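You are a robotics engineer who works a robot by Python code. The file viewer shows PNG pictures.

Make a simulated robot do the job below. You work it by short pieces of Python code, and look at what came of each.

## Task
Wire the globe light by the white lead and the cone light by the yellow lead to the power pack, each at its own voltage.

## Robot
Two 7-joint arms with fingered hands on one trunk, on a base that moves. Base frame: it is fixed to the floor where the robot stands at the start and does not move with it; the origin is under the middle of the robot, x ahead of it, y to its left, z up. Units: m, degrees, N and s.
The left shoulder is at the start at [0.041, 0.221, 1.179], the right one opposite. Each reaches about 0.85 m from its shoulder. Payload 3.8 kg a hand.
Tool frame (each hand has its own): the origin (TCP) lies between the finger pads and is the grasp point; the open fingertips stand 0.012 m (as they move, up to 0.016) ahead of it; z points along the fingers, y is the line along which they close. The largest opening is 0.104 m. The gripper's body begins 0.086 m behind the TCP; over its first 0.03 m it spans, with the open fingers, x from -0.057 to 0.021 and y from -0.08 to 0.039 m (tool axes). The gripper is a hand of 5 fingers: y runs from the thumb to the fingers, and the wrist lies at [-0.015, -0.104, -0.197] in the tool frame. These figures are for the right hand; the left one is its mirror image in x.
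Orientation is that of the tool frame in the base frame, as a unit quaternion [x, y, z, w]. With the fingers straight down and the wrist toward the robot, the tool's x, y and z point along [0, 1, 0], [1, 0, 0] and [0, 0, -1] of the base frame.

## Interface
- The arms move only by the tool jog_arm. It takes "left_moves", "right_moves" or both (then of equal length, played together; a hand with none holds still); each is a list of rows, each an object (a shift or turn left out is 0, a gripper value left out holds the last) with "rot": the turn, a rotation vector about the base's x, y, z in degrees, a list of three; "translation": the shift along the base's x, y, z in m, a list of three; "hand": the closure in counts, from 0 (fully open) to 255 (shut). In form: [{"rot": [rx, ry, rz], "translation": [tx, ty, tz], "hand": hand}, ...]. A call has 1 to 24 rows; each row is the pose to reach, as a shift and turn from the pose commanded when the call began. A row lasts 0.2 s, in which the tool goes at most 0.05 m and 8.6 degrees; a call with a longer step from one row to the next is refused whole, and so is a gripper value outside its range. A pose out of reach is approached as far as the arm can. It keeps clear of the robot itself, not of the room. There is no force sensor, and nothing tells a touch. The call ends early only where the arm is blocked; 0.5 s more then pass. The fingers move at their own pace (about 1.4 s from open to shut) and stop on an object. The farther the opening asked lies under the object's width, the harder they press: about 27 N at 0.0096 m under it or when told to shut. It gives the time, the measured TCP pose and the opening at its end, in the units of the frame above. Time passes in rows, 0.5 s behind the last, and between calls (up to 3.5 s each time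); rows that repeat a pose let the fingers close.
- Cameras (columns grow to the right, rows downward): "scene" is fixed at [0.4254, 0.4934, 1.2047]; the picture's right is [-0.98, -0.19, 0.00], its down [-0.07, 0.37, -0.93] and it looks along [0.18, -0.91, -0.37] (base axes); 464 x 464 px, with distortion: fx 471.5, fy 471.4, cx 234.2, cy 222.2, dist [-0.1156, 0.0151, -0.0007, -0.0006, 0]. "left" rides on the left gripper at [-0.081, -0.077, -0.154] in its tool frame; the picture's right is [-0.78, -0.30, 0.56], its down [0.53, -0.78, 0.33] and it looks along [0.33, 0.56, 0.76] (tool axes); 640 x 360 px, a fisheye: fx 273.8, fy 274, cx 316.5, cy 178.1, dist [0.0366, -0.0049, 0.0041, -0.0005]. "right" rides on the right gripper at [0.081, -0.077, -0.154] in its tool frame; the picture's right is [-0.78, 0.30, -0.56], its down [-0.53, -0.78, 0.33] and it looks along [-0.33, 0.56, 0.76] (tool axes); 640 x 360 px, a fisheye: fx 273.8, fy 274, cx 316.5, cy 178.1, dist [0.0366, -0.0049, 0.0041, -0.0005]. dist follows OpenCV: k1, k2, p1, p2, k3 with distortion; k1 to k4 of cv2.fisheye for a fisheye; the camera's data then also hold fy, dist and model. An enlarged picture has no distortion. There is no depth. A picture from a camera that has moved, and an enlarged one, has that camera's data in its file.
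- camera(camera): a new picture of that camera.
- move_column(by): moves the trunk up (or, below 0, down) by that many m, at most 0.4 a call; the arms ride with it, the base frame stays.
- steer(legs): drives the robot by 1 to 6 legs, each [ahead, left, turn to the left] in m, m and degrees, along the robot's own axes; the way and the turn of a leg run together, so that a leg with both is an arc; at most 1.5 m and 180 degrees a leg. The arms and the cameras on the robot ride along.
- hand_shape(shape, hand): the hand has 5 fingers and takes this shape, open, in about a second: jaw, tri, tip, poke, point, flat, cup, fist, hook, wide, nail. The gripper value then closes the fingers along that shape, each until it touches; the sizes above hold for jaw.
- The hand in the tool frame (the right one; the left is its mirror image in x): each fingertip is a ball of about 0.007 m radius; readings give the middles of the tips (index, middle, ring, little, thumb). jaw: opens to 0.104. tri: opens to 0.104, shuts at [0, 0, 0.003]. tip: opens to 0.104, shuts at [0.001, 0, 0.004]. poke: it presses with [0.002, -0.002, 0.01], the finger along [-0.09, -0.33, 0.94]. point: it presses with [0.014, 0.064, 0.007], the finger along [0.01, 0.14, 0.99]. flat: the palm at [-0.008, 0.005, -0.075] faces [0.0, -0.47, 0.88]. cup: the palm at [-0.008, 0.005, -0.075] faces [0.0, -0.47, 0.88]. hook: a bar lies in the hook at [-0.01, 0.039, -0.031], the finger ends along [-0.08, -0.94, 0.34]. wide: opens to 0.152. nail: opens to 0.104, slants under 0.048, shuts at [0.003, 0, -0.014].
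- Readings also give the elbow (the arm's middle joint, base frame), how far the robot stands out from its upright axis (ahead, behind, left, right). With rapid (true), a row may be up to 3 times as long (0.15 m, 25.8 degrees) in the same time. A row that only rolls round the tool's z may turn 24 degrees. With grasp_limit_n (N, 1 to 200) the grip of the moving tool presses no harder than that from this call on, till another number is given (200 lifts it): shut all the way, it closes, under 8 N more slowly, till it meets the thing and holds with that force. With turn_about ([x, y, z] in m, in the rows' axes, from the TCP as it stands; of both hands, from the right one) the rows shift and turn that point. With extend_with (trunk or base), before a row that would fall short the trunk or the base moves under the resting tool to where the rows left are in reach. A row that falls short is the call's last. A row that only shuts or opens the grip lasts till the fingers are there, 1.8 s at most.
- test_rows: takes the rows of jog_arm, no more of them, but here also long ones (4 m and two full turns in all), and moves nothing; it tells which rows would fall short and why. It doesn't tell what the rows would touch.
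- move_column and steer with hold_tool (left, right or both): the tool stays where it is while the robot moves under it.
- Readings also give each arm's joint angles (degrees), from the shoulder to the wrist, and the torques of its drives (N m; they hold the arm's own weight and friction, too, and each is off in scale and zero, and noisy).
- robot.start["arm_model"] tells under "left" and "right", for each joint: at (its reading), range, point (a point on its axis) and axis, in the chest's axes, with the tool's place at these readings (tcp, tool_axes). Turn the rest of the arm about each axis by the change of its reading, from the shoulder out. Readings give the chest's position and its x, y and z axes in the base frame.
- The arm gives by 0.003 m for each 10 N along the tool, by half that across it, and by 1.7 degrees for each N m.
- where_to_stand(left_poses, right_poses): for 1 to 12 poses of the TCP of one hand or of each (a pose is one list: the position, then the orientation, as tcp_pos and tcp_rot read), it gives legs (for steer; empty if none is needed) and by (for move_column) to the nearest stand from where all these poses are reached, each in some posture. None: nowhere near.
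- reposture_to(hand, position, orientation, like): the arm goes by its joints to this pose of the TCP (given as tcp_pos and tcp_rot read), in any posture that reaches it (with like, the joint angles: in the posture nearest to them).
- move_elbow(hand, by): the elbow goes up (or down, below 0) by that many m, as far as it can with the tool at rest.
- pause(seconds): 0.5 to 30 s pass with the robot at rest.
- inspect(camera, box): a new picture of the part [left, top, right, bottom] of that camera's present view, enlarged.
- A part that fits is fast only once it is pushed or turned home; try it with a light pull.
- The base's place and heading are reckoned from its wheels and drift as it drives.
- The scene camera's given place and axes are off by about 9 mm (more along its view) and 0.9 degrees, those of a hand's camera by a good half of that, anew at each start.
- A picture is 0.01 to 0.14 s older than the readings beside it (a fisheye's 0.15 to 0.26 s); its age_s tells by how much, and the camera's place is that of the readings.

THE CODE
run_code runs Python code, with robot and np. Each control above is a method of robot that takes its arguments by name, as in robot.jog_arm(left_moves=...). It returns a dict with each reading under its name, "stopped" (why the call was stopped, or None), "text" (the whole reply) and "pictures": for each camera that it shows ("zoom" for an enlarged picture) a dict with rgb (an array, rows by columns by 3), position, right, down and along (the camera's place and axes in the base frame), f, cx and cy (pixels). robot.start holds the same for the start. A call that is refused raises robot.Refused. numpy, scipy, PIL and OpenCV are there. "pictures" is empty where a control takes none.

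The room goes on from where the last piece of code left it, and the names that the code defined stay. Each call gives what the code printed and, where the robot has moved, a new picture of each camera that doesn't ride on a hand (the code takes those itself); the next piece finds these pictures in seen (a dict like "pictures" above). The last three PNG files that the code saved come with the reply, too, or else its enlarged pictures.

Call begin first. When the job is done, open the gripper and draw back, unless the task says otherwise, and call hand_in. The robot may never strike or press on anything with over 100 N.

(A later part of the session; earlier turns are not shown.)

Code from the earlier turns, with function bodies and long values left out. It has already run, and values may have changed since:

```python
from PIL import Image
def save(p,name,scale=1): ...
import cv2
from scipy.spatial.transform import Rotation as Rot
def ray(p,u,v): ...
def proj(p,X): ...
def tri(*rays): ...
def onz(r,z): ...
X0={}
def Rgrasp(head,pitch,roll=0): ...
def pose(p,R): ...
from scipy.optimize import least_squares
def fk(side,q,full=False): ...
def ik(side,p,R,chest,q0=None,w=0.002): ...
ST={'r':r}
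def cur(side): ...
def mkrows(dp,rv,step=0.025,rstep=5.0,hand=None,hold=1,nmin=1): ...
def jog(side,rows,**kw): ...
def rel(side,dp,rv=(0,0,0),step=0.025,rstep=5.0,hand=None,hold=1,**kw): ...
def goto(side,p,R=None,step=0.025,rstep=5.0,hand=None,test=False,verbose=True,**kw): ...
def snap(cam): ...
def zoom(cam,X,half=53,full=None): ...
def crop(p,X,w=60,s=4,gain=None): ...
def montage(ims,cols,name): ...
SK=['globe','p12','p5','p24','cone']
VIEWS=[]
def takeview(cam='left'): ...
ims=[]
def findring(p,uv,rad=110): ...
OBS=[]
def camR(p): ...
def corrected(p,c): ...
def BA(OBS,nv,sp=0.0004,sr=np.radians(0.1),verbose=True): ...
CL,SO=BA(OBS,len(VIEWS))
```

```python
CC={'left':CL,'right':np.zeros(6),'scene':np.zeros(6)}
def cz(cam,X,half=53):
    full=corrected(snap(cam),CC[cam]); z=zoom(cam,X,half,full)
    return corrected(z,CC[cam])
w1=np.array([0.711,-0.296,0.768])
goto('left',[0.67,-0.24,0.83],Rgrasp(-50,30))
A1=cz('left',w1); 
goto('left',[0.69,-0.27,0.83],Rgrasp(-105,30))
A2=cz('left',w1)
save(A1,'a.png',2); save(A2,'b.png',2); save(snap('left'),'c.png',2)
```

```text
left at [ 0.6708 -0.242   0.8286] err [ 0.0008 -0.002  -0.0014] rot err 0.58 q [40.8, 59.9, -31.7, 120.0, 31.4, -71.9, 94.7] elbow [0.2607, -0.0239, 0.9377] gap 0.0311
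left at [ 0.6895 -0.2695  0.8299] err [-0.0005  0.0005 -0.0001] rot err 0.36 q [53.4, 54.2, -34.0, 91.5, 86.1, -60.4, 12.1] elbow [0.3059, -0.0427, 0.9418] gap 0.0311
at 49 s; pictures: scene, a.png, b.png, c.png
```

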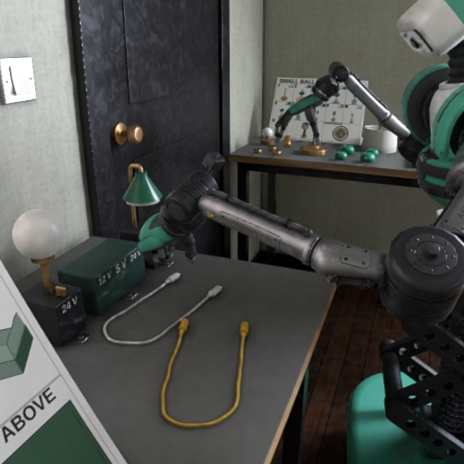

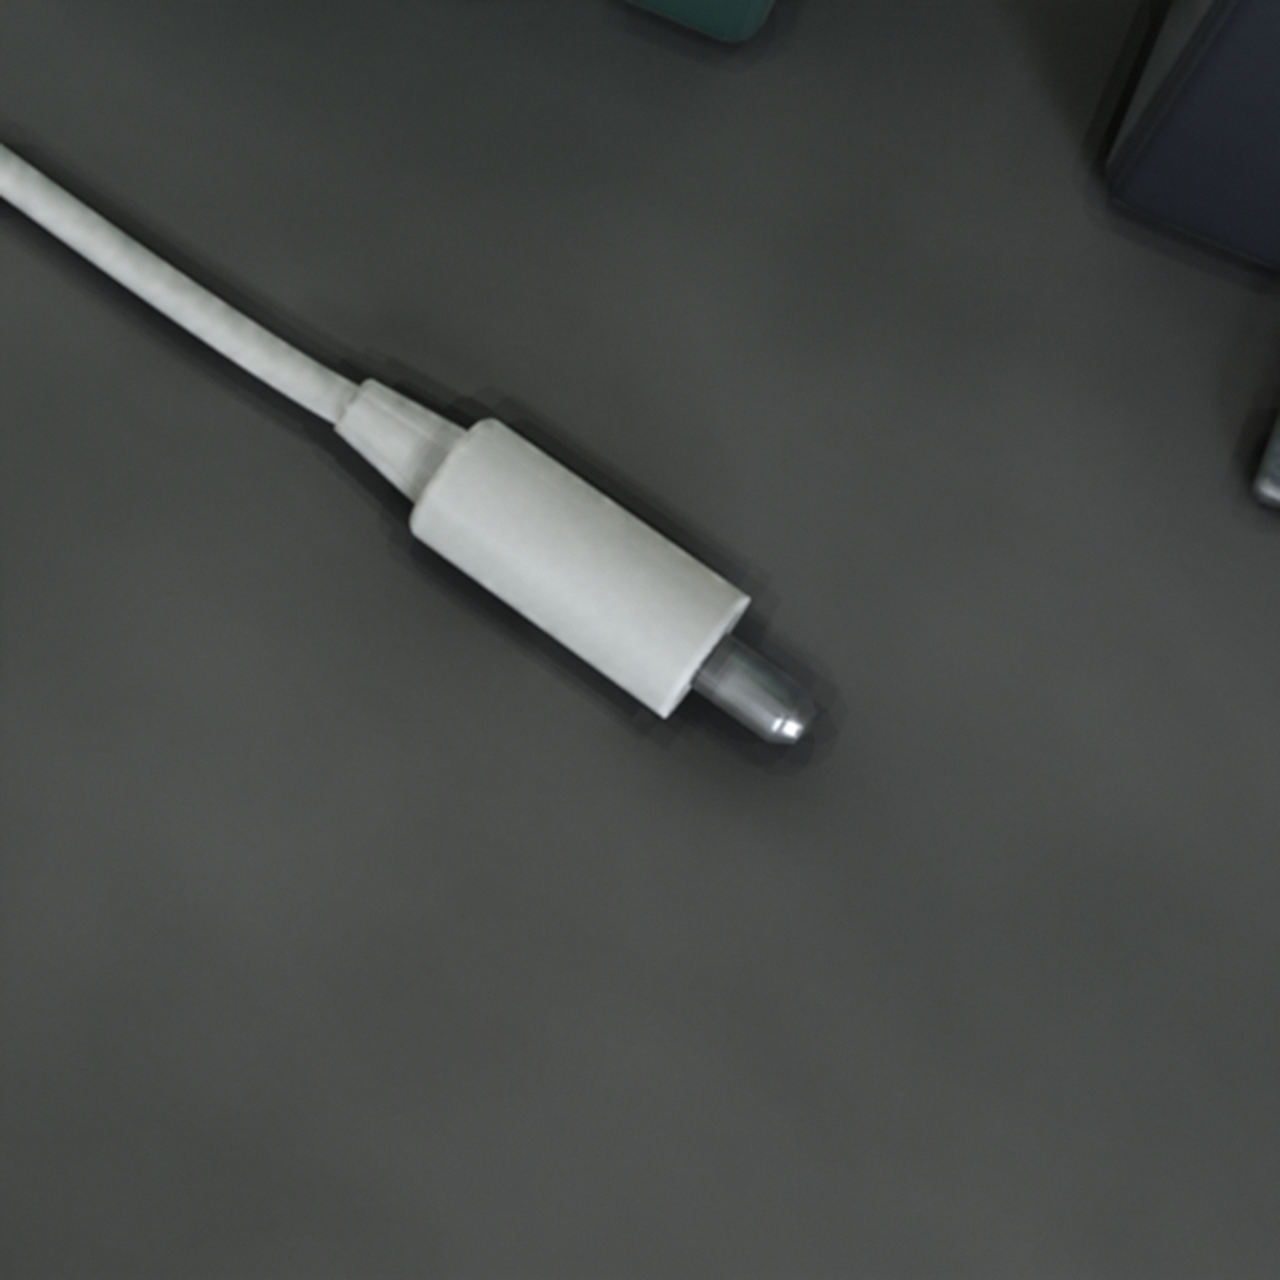

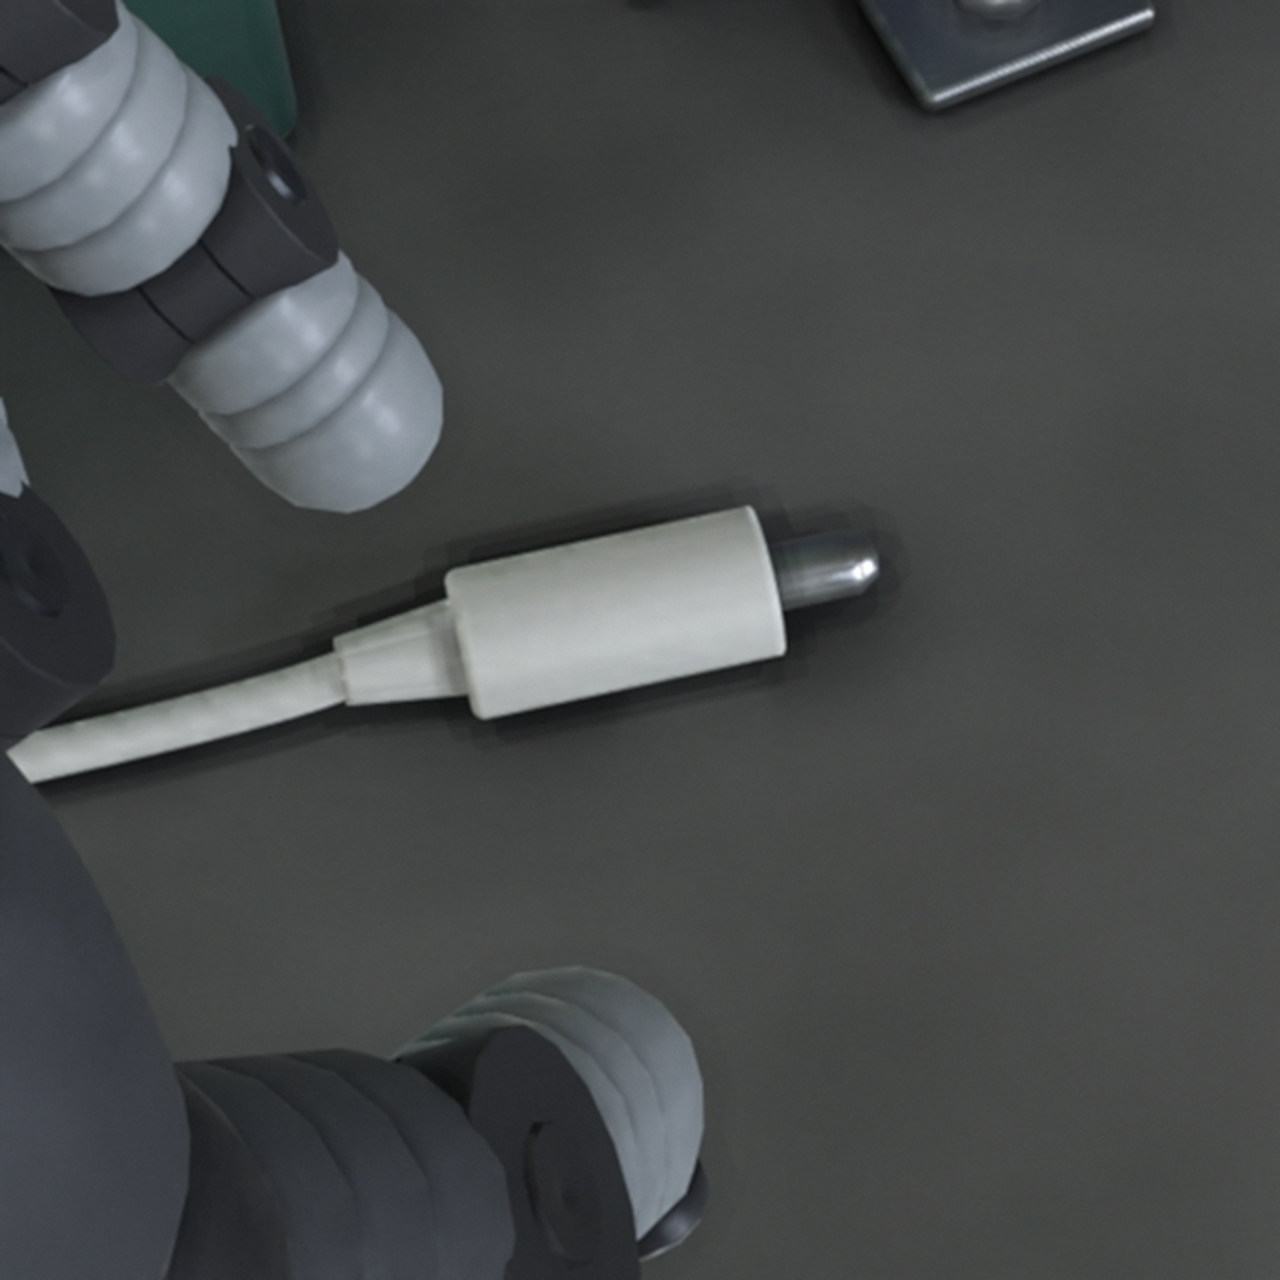

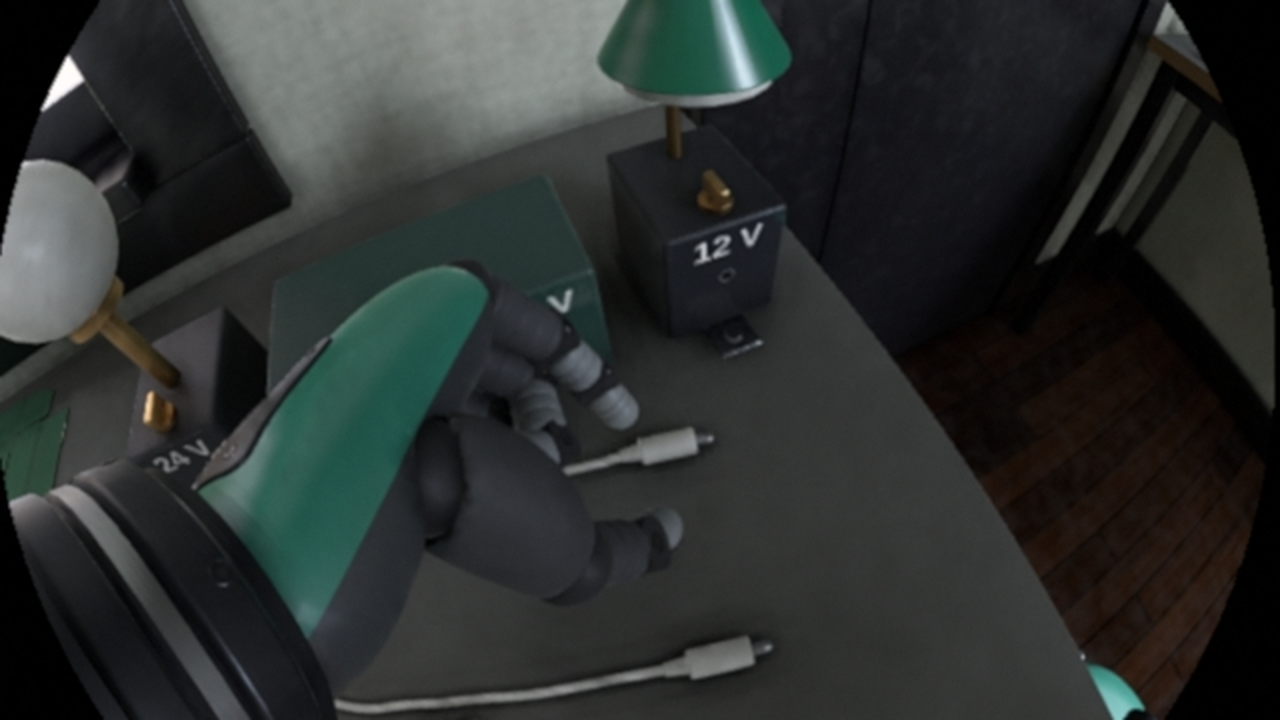

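```python
def r2(p,u,v,s=2): return ray(p,(u+.5)/s-.5,(v+.5)/s-.5)
F=tri(r2(A1,708,659),r2(A2,768.5,580.5)); B=tri(r2(A1,450.5,472),r2(A2,462,645.5)); T=tri(r2(A1,803,729),r2(A2,880,560))
print(F,B,T,np.linalg.norm(F[0]-B[0]),np.linalg.norm(F[0]-T[0]),A1['position'],A2['position'])
def width(p,a,b,X):
    o,d1=r2(p,*a);_,d2=r2(p,*b); return np.linalg.norm(d1-d2)*np.linalg.norm(X-o)
print('dia',width(A1,(750,600),(666,718),F[0]),width(A2,(751,506),(786,655),F[0]),'pin',width(A2,(770,546),(785,611),F[0]))
# table height from earlier views: pack bottom corner vs socket
print('socket above box bottom',X0['p24'][2]-X0['packBR'][2],'above plug axis',X0['p24'][2]-X0['w1front'][2])
for i in (0,1,3,5):
    d=VIEWS[i]; q=corrected(d['full'],CL); print(i,proj(q,F[0]),q['position'])
ims=[crop(corrected(VIEWS[i]['full'],CL),F[0],30,8) for i in (0,3,4,5)]
for im in ims: cv2.drawMarker(im,(240,240),(255,0,0),cv2.MARKER_CROSS,15,1)
montage(ims,4,'a.png')
```

```text
(array([ 0.7063, -0.3058,  0.7732]), [0.0004, 0.0004]) (array([ 0.7152, -0.2822,  0.7735]), [0.0001, 0.0001]) (array([ 0.7022, -0.3137,  0.775 ]), [0.0006, 0.0006]) 0.025212817893316513 0.00906322895600043 [ 0.6103 -0.2825  1.0054] [ 0.6193 -0.2401  1.0051]
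dia 0.011908900538172422 0.012135758449116862 pin 0.00528952472593465
socket above box bottom 0.03782486077062963 above plug axis 0.033144189908423605
0 [[399.5164 300.7378]] [ 0.6409 -0.314   1.0441]
1 [[472.7129 376.494 ]] [ 0.5963 -0.1796  1.0215]
3 [[403.8134 182.7364]] [ 0.564  -0.2     1.0262]
5 [[366.7177 186.694 ]] [ 0.5112 -0.3222  0.9972]
at 49 s; pictures: a.png
```

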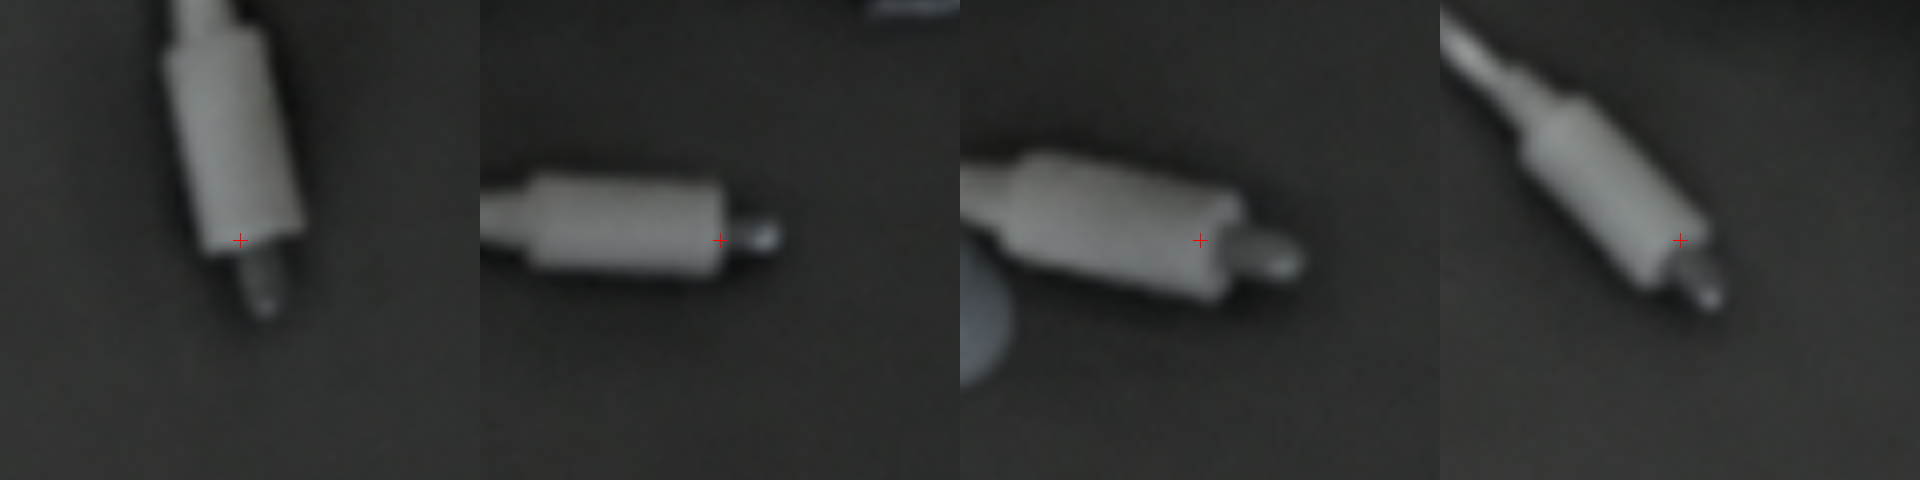

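```python
rs=[r2(A1,708,659),r2(A2,768.5,580.5)]
for i,(u,v) in zip((0,3,4,5),((254,242),(241,231),(266,247),(238,257))):
    q=corrected(VIEWS[i]['full'],CL); uv=proj(q,F[0])[0]+(np.array([u,v])-240)/8
    rs.append(ray(q,*uv))
print(tri(*rs))
zp=tri(*rs)[0][2]
for A,f,b,t in ((A1,(708,659),(450.5,472),(803,729)),(A2,(768.5,580.5),(462,645.5),(880,560))):
    Fp,Bp,Tp=[onz(r2(A,*x),zp) for x in (f,b,t)]
    print(Fp,Bp,Tp,np.linalg.norm(Fp-Bp),np.linalg.norm(Fp-Tp),np.degrees(np.arctan2(*(Fp-Bp)[[1,0]])))
print(width(A2,(751,506),(786,655),Fp))
```

```text
(array([ 0.7082, -0.307 ,  0.7689]), [0.0007, 0.0006, 0.0005, 0.0019, 0.0012, 0.0009])
[ 0.7085 -0.3063  0.7689] [ 0.7174 -0.2822  0.7689] [ 0.7053 -0.3147  0.7689] 0.025704911335050398 0.008949985977652857 -110.42301236500896
[ 0.7075 -0.3069  0.7689] [ 0.717  -0.283   0.7689] [ 0.7038 -0.3155  0.7689] 0.02568309354806835 0.00931637855203484 -111.6584988823741
0.012352383316802615
at 49 s; pictures: none, as the robot has not moved
```

```python
PINCH=np.array([0,-0.001,0.0035])
def tcp_for(P,R): return np.array(P)-R.apply(PINCH)
def hv(h): return np.array([np.cos(np.radians(h)),np.sin(np.radians(h)),0])
Fw=np.array([0.708,-0.3067,0.769]); G=Fw-0.0145*hv(-111); Rg=Rgrasp(-109,28)
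goto('left',tcp_for(G+[-0.005,0,0.05],Rg),Rg,hand=188)
goto('left',tcp_for(G+[0,0,0.022],Rg),Rg,step=0.01)
print(ST['r']['left_fingertips'],ST['r']['left_joint torques'])
A=cz('left',G); save(A,'a.png',2)
save(robot.inspect(camera='scene',box=[90,200,230,340])['pictures']['zoom'],'b.png',2)
```

```text
left at [ 0.7089 -0.2915  0.8211] err [-0.0008  0.0004 -0.001 ] rot err 0.39 q [58.8, 47.6, -37.4, 85.4, 83.0, -63.2, 7.9] elbow [0.3345, -0.0669, 0.9367] gap 0.0265
left at [ 0.715  -0.2913  0.796 ] err [0.0003 0.0006 0.0019] rot err 0.31 q [56.9, 45.9, -37.6, 82.3, 82.6, -60.5, 5.3] elbow [0.3333, -0.0752, 0.9271] gap 0.0265
[[0.0007, 0.0214, 0.0048], [0.008, -0.0038, -0.0474], [0.0249, -0.0073, -0.0548], [0.0367, -0.0085, -0.0616], [-0.0006, -0.0219, 0.0022]] [13.25, 5.1, 6.88, 3.61, 0.51, 0.61, -0.09]
at 51 s; pictures: scene, a.png, b.png
```

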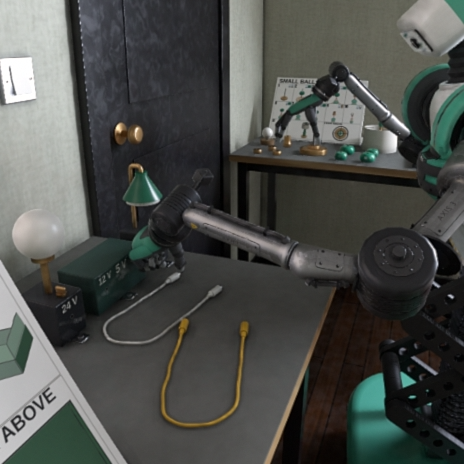

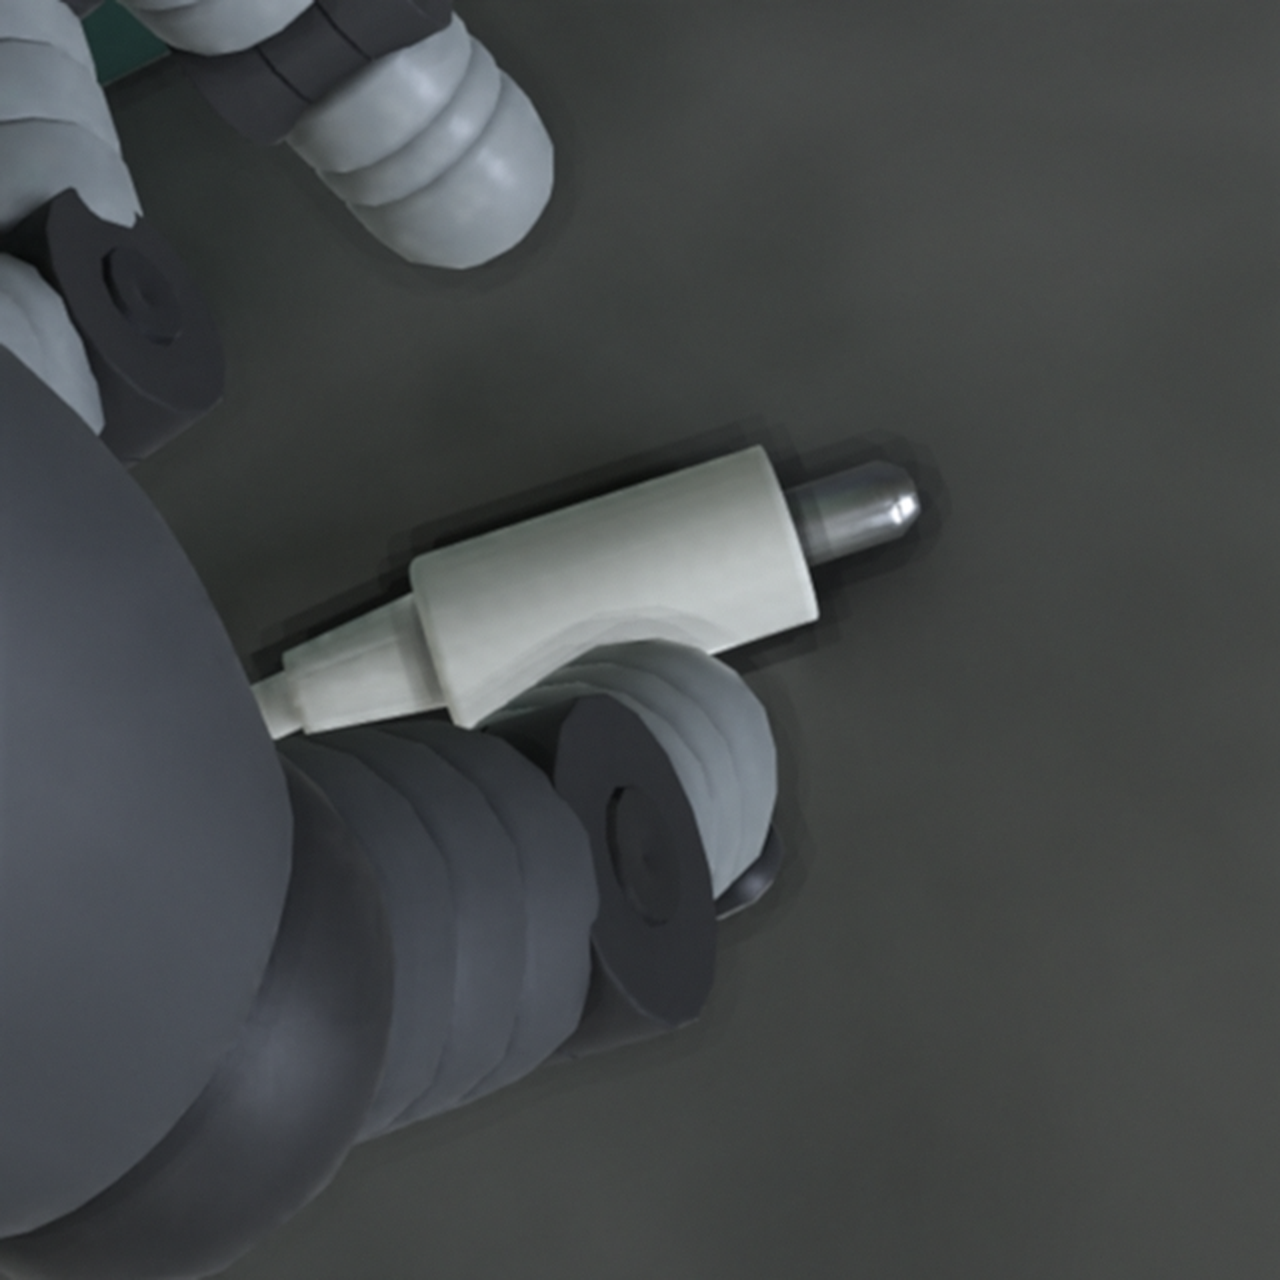

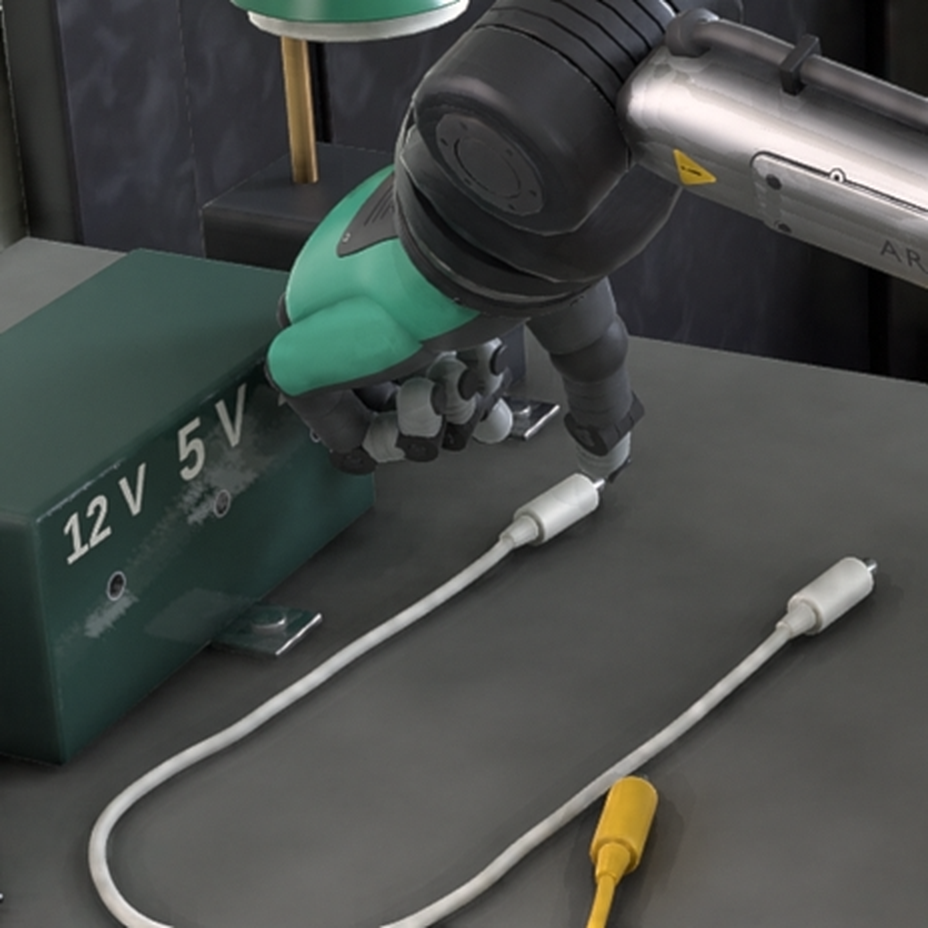

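```python
RB,LB,RP,LP=0.006,0.0255,0.00265,0.009
def circ(C,a,r,n=48):
    a=a/np.linalg.norm(a); e1=np.cross(a,[0.01,0.02,1.]); e1/=np.linalg.norm(e1); e2=np.cross(a,e1)
    t=np.linspace(0,2*np.pi,n); return C+r*(np.outer(np.cos(t),e1)+np.outer(np.sin(t),e2))
def big(p,s=2,gain=None):
    im=cv2.resize(np.asarray(p['rgb']).astype(np.uint8),None,fx=s,fy=s,interpolation=cv2.INTER_CUBIC)
    if gain: im=(255*(im/255.)**gain).astype(np.uint8)
    return im
def poly(im,p,X,col,s=2):
    uv=(proj(p,X)+.5)*s-.5; cv2.polylines(im,[np.round(uv*8).astype(np.int32)],False,col,1,cv2.LINE_AA,3)
def drawplug(im,p,F,a,col=(255,0,0),s=2):
    for C,r in((F,RB),(F-LB*a,RB),(F,RP),(F+(LP-0.002)*a,RP),(F+LP*a,0.0015)): poly(im,p,circ(C,a,r),col,s)
def drawball(im,p,C,r=0.007,col=(0,255,255),s=2):
    poly(im,p,circ(C,C-p['position'],r),col,s)
def tips(side='left'):
    p,R=cur(side); return p+R.apply(np.array(ST['r'][side+'_fingertips']))
im=big(A); drawplug(im,A,Fw,hv(-111)); 
for i in (0,4): drawball(im,A,tips()[i])
Image.fromarray(im).save('a.png')
rel('left',[0,0,-0.014],step=0.005)
print(cur('left')[0],tips()[[0,4]],ST['r']['left_fingertips'],ST['r']['left_joint torques'])
A=cz('left',G); im=big(A); drawplug(im,A,Fw,hv(-111)); 
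for i in (0,4): drawball(im,A,tips()[i])
Image.fromarray(im).save('b.png')
save(robot.inspect(camera='scene',box=[110,220,200,310])['pictures']['zoom'],'c.png',2)
```

```text
[ 0.7145 -0.2911  0.7806] [[ 0.7343 -0.2995  0.7761]
 [ 0.6933 -0.2856  0.7789]] [[0.0007, 0.0214, 0.0048], [0.008, -0.0038, -0.0474], [0.0249, -0.0073, -0.0548], [0.0367, -0.0085, -0.0616], [-0.0006, -0.0219, 0.0022]] [13.76, 4.53, 6.74, 3.77, 0.57, 0.55, -0.08]
at 52 s; pictures: scene, a.png, b.png, c.png
```

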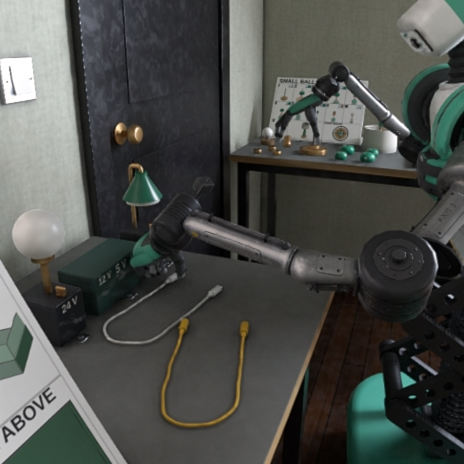

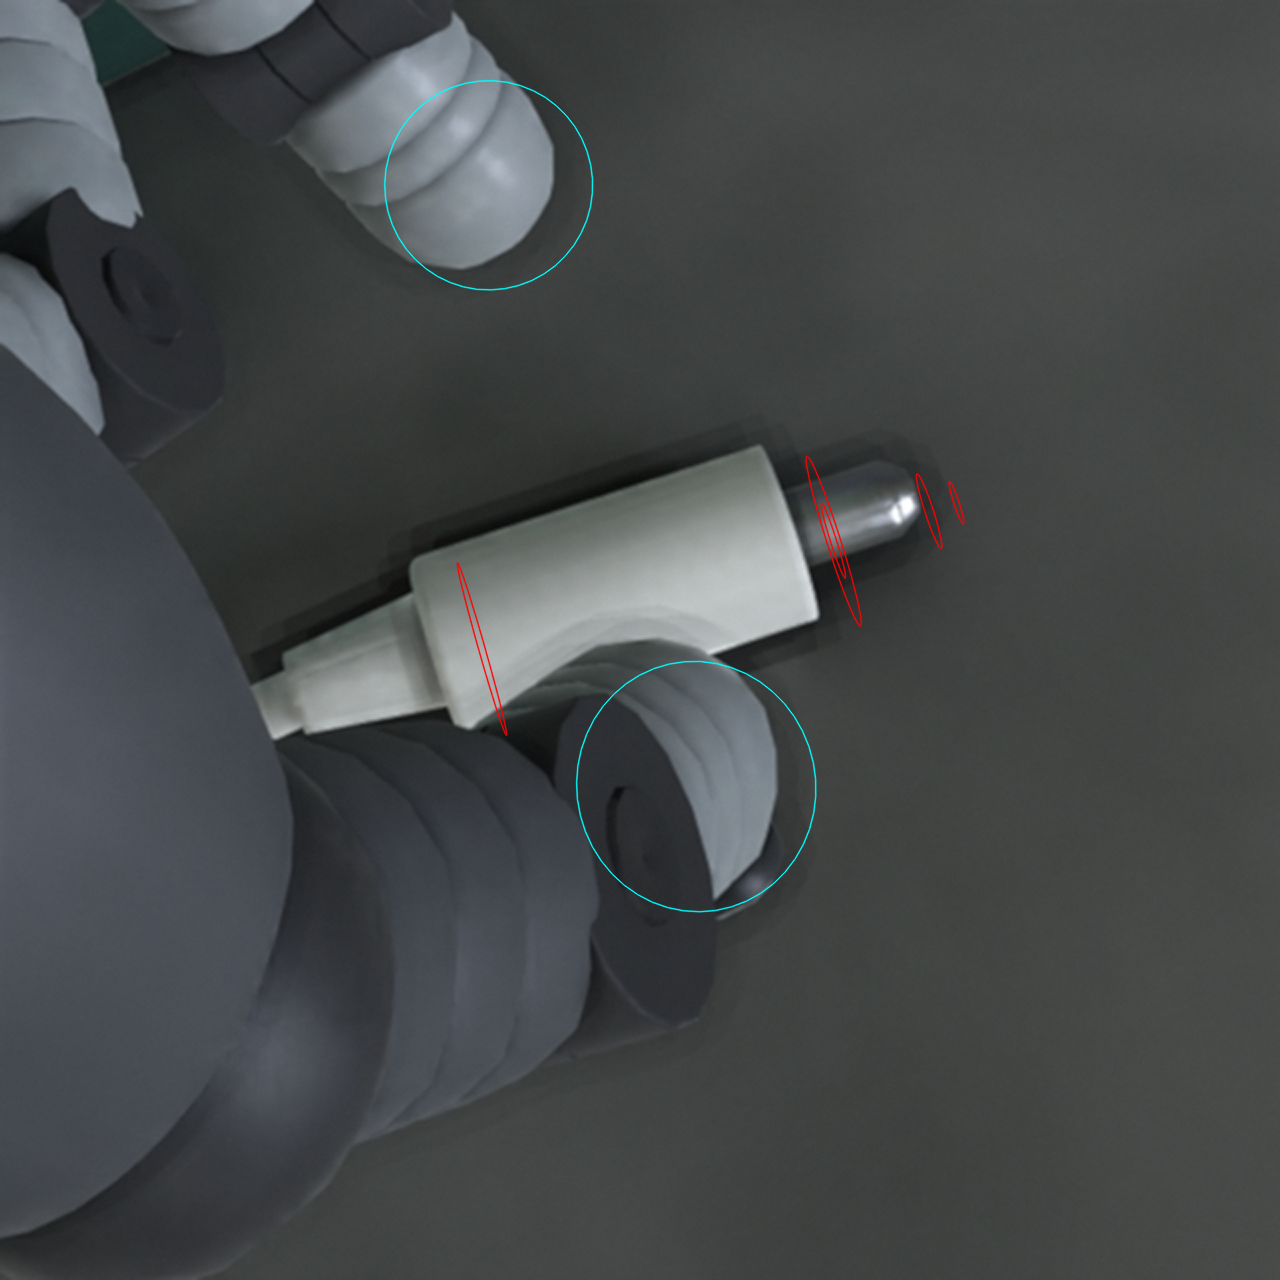

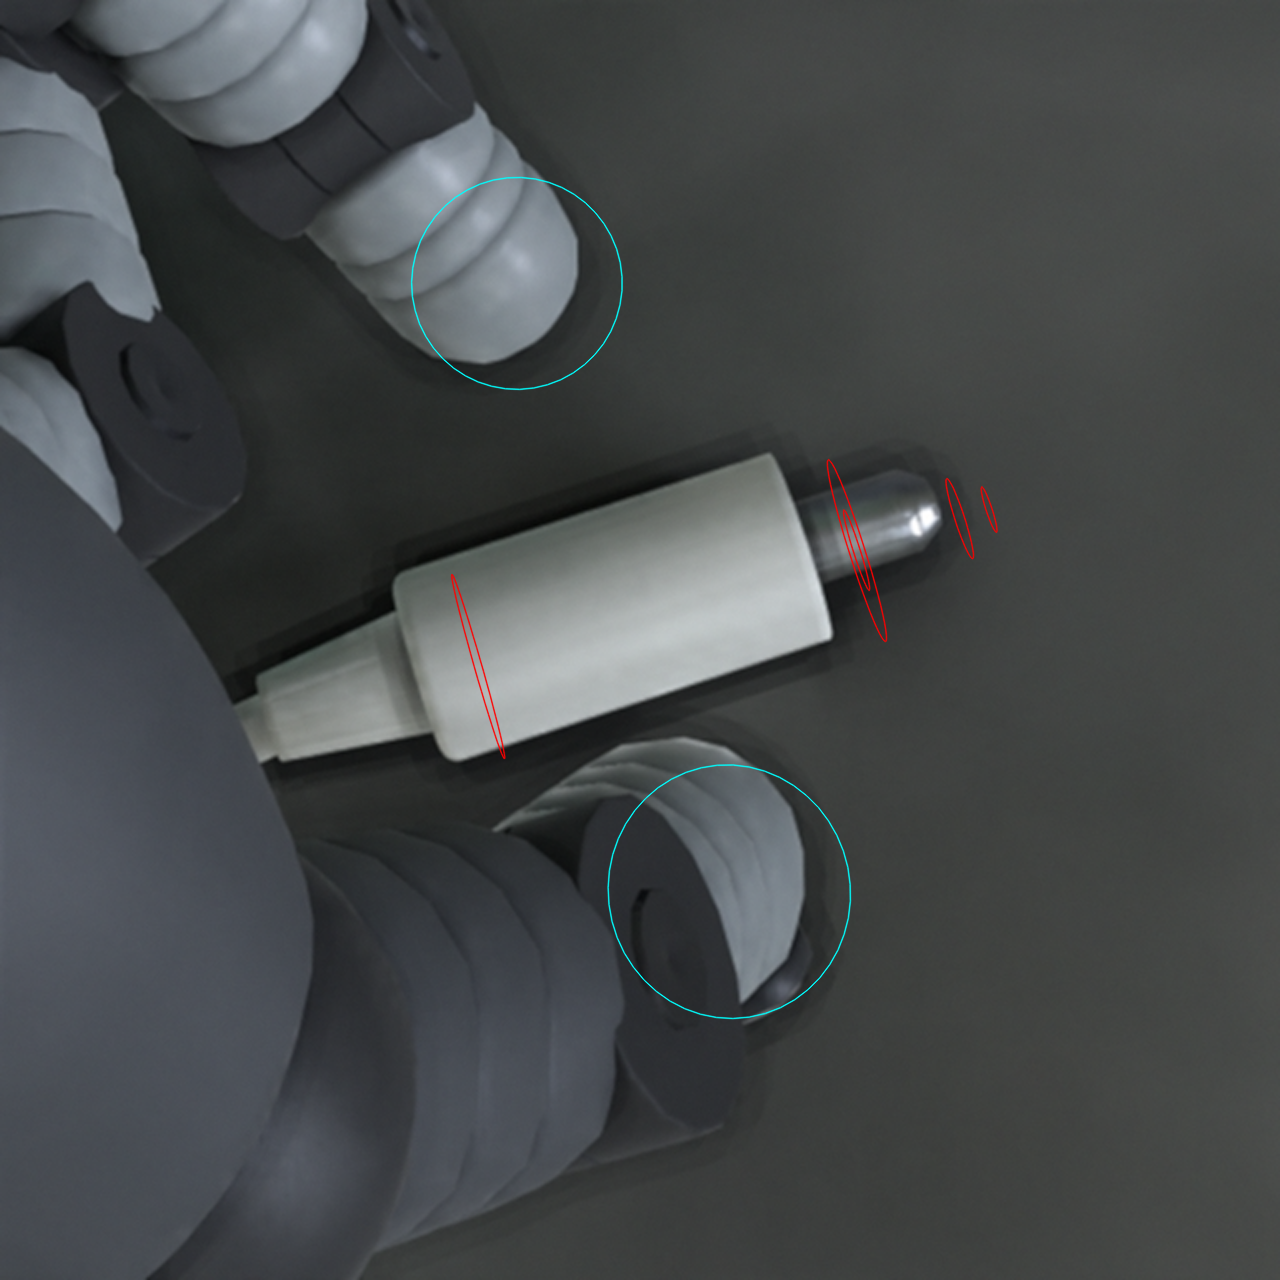

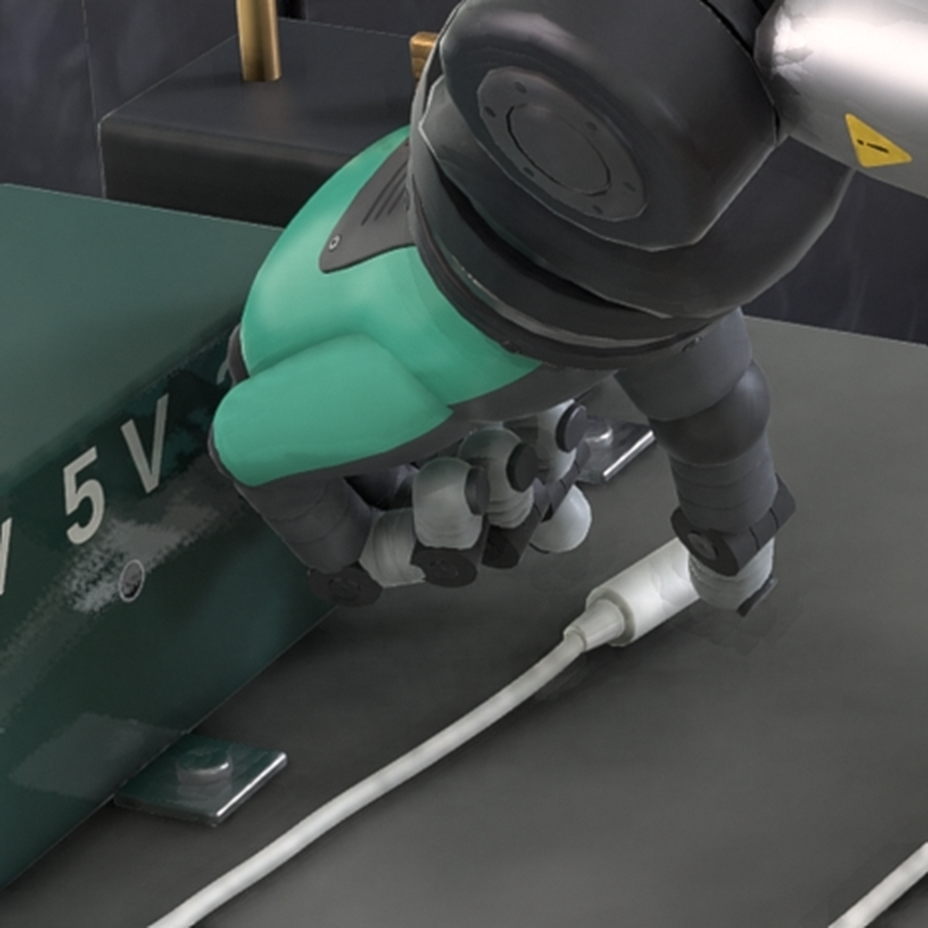

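```python
p,R=cur('left'); f0=snap('left')
print(R.inv().apply(f0['position']-p),(R.inv().as_matrix()@camR(f0)).ravel())
z0=zoom('left',G); print({k:v for k,v in z0.items() if k!='rgb'}); print({k:v for k,v in A.items() if k!='rgb'}); print({k:v for k,v in A2.items() if k!='rgb'})
print(CL)
print('index pred uncorrected',proj(z0,tips()[0])*2,'corrected',proj(corrected(z0,CL),tips()[0])*2)
im=big(z0); drawplug(im,z0,Fw,hv(-111))
for i in (0,4): drawball(im,z0,tips()[i])
im2=big(A2); drawplug(im2,A2,Fw,hv(-111))
p2=np.array([0.6895,-0.2695,0.8299]);R2=Rgrasp(-105,30)
for t in ([0.0002, 0.0229, 0.0041],[0.0003, -0.0241, 0.0031]): drawball(im2,A2,p2+R2.apply(t))
Image.fromarray(cv2.resize(np.hstack([im,im2]),None,fx=0.7,fy=0.7,interpolation=cv2.INTER_AREA)).save('a.png')
print(ST['r']['text'])
```

```text
[-0.0819 -0.0755 -0.1556] [-0.7751  0.5354  0.3354 -0.2955 -0.7764  0.5565  0.5585  0.3322  0.76  ]
{'position': array([ 0.6429, -0.2655,  0.9562]), 'right': array([-0.5829, -0.8026, -0.127 ]), 'down': array([-0.6332,  0.5466, -0.5479]), 'along': array([ 0.5091, -0.239 , -0.8268]), 'f': 1544.5, 'cx': 279.8, 'cy': -27.6, 'age_s': 0.171}
{'position': array([ 0.6449, -0.264 ,  0.9581]), 'right': array([-0.5846, -0.8019, -0.1232]), 'down': array([-0.6333,  0.546 , -0.5485]), 'along': array([ 0.5071, -0.2427, -0.827 ]), 'f': 1537.8, 'cx': 267.8, 'cy': -38.6, 'age_s': 0.171}
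{'position': array([ 0.6193, -0.2401,  1.0051]), 'right': array([-0.5339, -0.8412, -0.0851]), 'down': array([-0.6742,  0.4843, -0.5575]), 'along': array([ 0.5103, -0.2404, -0.8257]), 'f': 1561.7, 'cx': 205.9, 'cy': 46.7, 'age_s': 0.186}
[-0.0026 -0.0015 -0.0009  0.0006  0.0041 -0.0006]
index pred uncorrected [[512.9605 282.2395]] corrected [[539.8878 305.516 ]]
clock: 52.3
left_tcp_pos: [0.7145, -0.2911, 0.7806]
left_tcp_rot: [0.788, 0.565, -0.197, 0.143]
left_finger_gap: 0.0265
left_shape: tip
left_fingertips: [[0.0007, 0.0214, 0.0048], [0.008, -0.0038, -0.0474], [0.0249, -0.0073, -0.0548], [0.0367, -0.0085, -0.0616], [-0.0006, -0.0219, 0.0022]]
left_joint angles: [55.8, 45.3, -37.8, 81.4, 82.4, -59.3, 4.1]
left_joint torques: [13.76, 4.53, 6.74, 3.77, 0.57, 0.55, -0.08]
left_elbow: [0.3311, -0.0756, 0.9234]
right_tcp_pos: [0.5236, -0.9028, 0.9298]
right_tcp_rot: [0.707, 0.707, 0.001, 0.001]
right_finger_gap: 0.1034
right_shape: jaw
right_fingertips: [[0.0058, 0.0584, 0.0028], [-0.0113, 0.0588, 0.0048], [-0.0281, 0.0594, 0.0004], [-0.0424, 0.0572, -0.0193], [0.0, -0.0585, 0.002]]
right_joint angles: [4.6, 56.1, 39.3, 127.6, 64.7, -94.8, 13.1]
right_joint torques: [5.51, 11.01, 5.87, 1.79, -0.28, 0.81, -0.05]
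right_elbow: [0.1674, -0.9639, 0.9196]
left joints allow a turn about the tool's z of: [60.0, -130.0]
trunk travel left (down, up): [-0.155, 0.301]
robot x, y, heading: [0.0899, -0.4914, 0.1]
stands out: [0.683, 0.36, 0.492, 0.545]
chest position: [0.1289, -0.4914, 1.0764]
chest axes: [[0.9719, 0.0001, -0.2352], [-0.0001, 1.0, 0.0001], [0.2352, -0.0001, 0.9719]]
at 52 s; pictures: a.png
```

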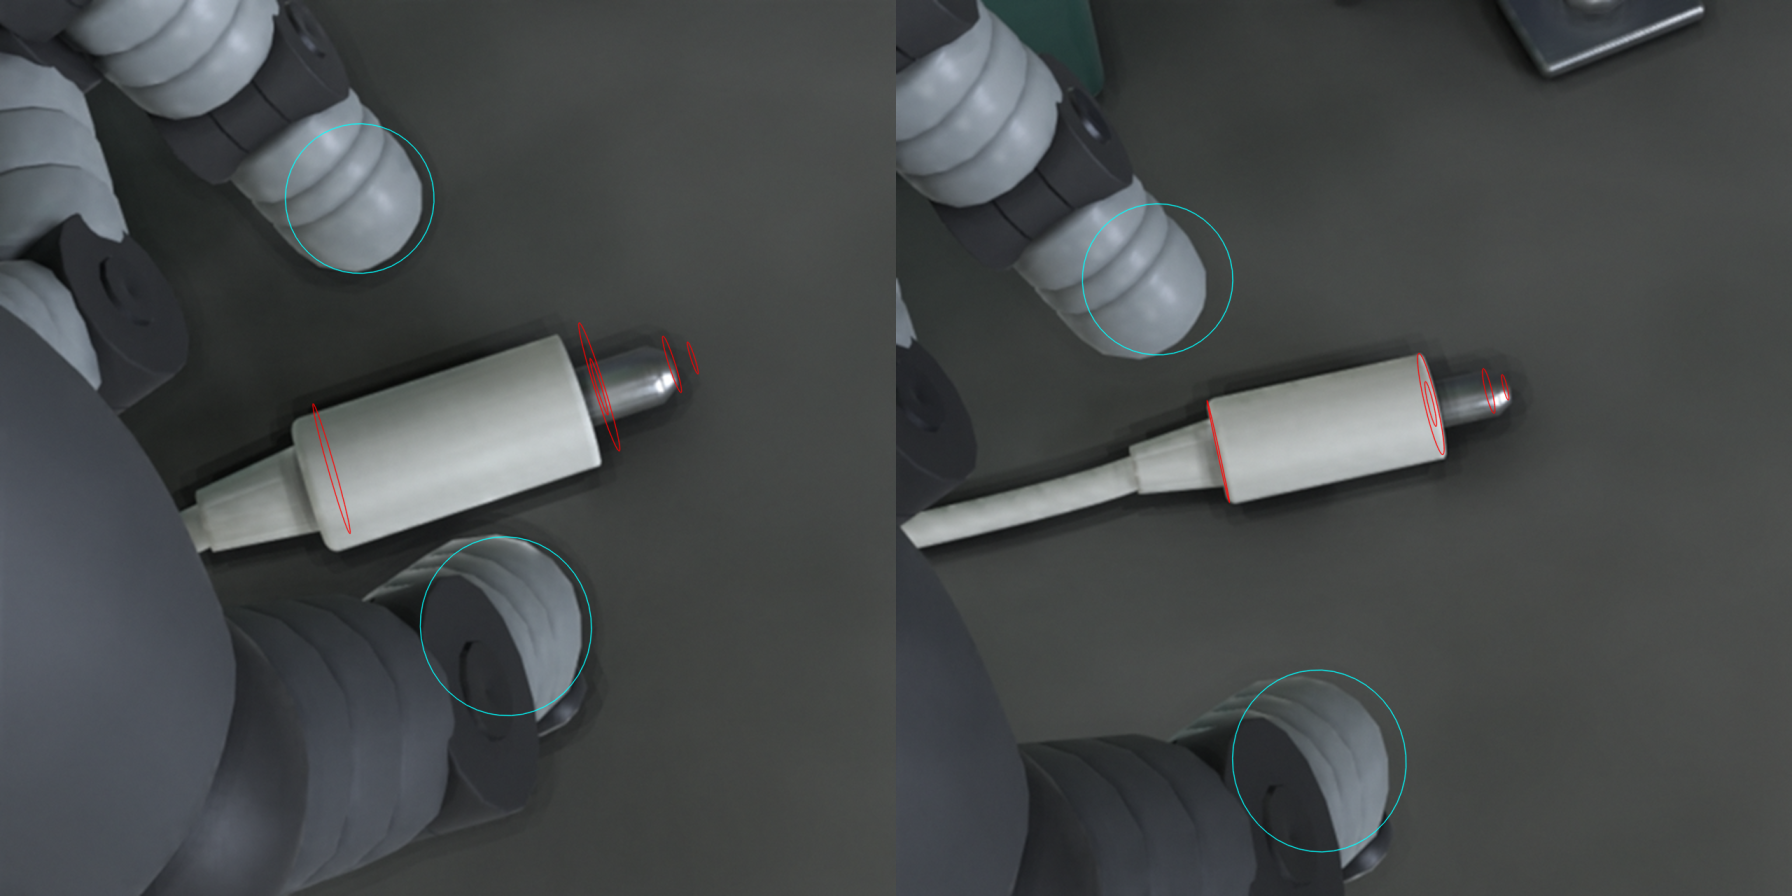

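```python
ims=[]
for d in ([-0.001,0,-0.004],[0,0,-0.002],[0,0,-0.0015]):
    rel('left',d,step=0.003)
    print(cur('left')[0],tips()[[0,4],2],[ST['r']['left_fingertips'][i] for i in(0,4)],ST['r']['left_joint torques'])
    ims.append(cv2.resize(robot.inspect(camera='scene',box=[125,235,202,312])['pictures']['zoom']['rgb'],(640,640)))
montage(ims,3,'a.png')
A=cz('left',G); save(A,'b.png',2)
```

```text
[ 0.7144 -0.2919  0.7771] [0.7726 0.7754] [[0.0007, 0.0214, 0.0048], [-0.0006, -0.0219, 0.0022]] [13.4, 4.74, 6.35, 3.92, 0.46, 0.54, -0.03]
[ 0.715  -0.2919  0.7758] [0.7713 0.7741] [[0.0007, 0.0214, 0.0048], [-0.0006, -0.0219, 0.0022]] [12.86, 5.06, 6.69, 4.22, 0.46, 0.61, 0.01]
[ 0.7153 -0.2921  0.7748] [0.7703 0.7731] [[0.0007, 0.0214, 0.0048], [-0.0006, -0.0219, 0.0022]] [13.26, 4.95, 6.38, 4.02, 0.47, 0.6, -0.03]
at 54 s; pictures: scene, a.png, b.png
```

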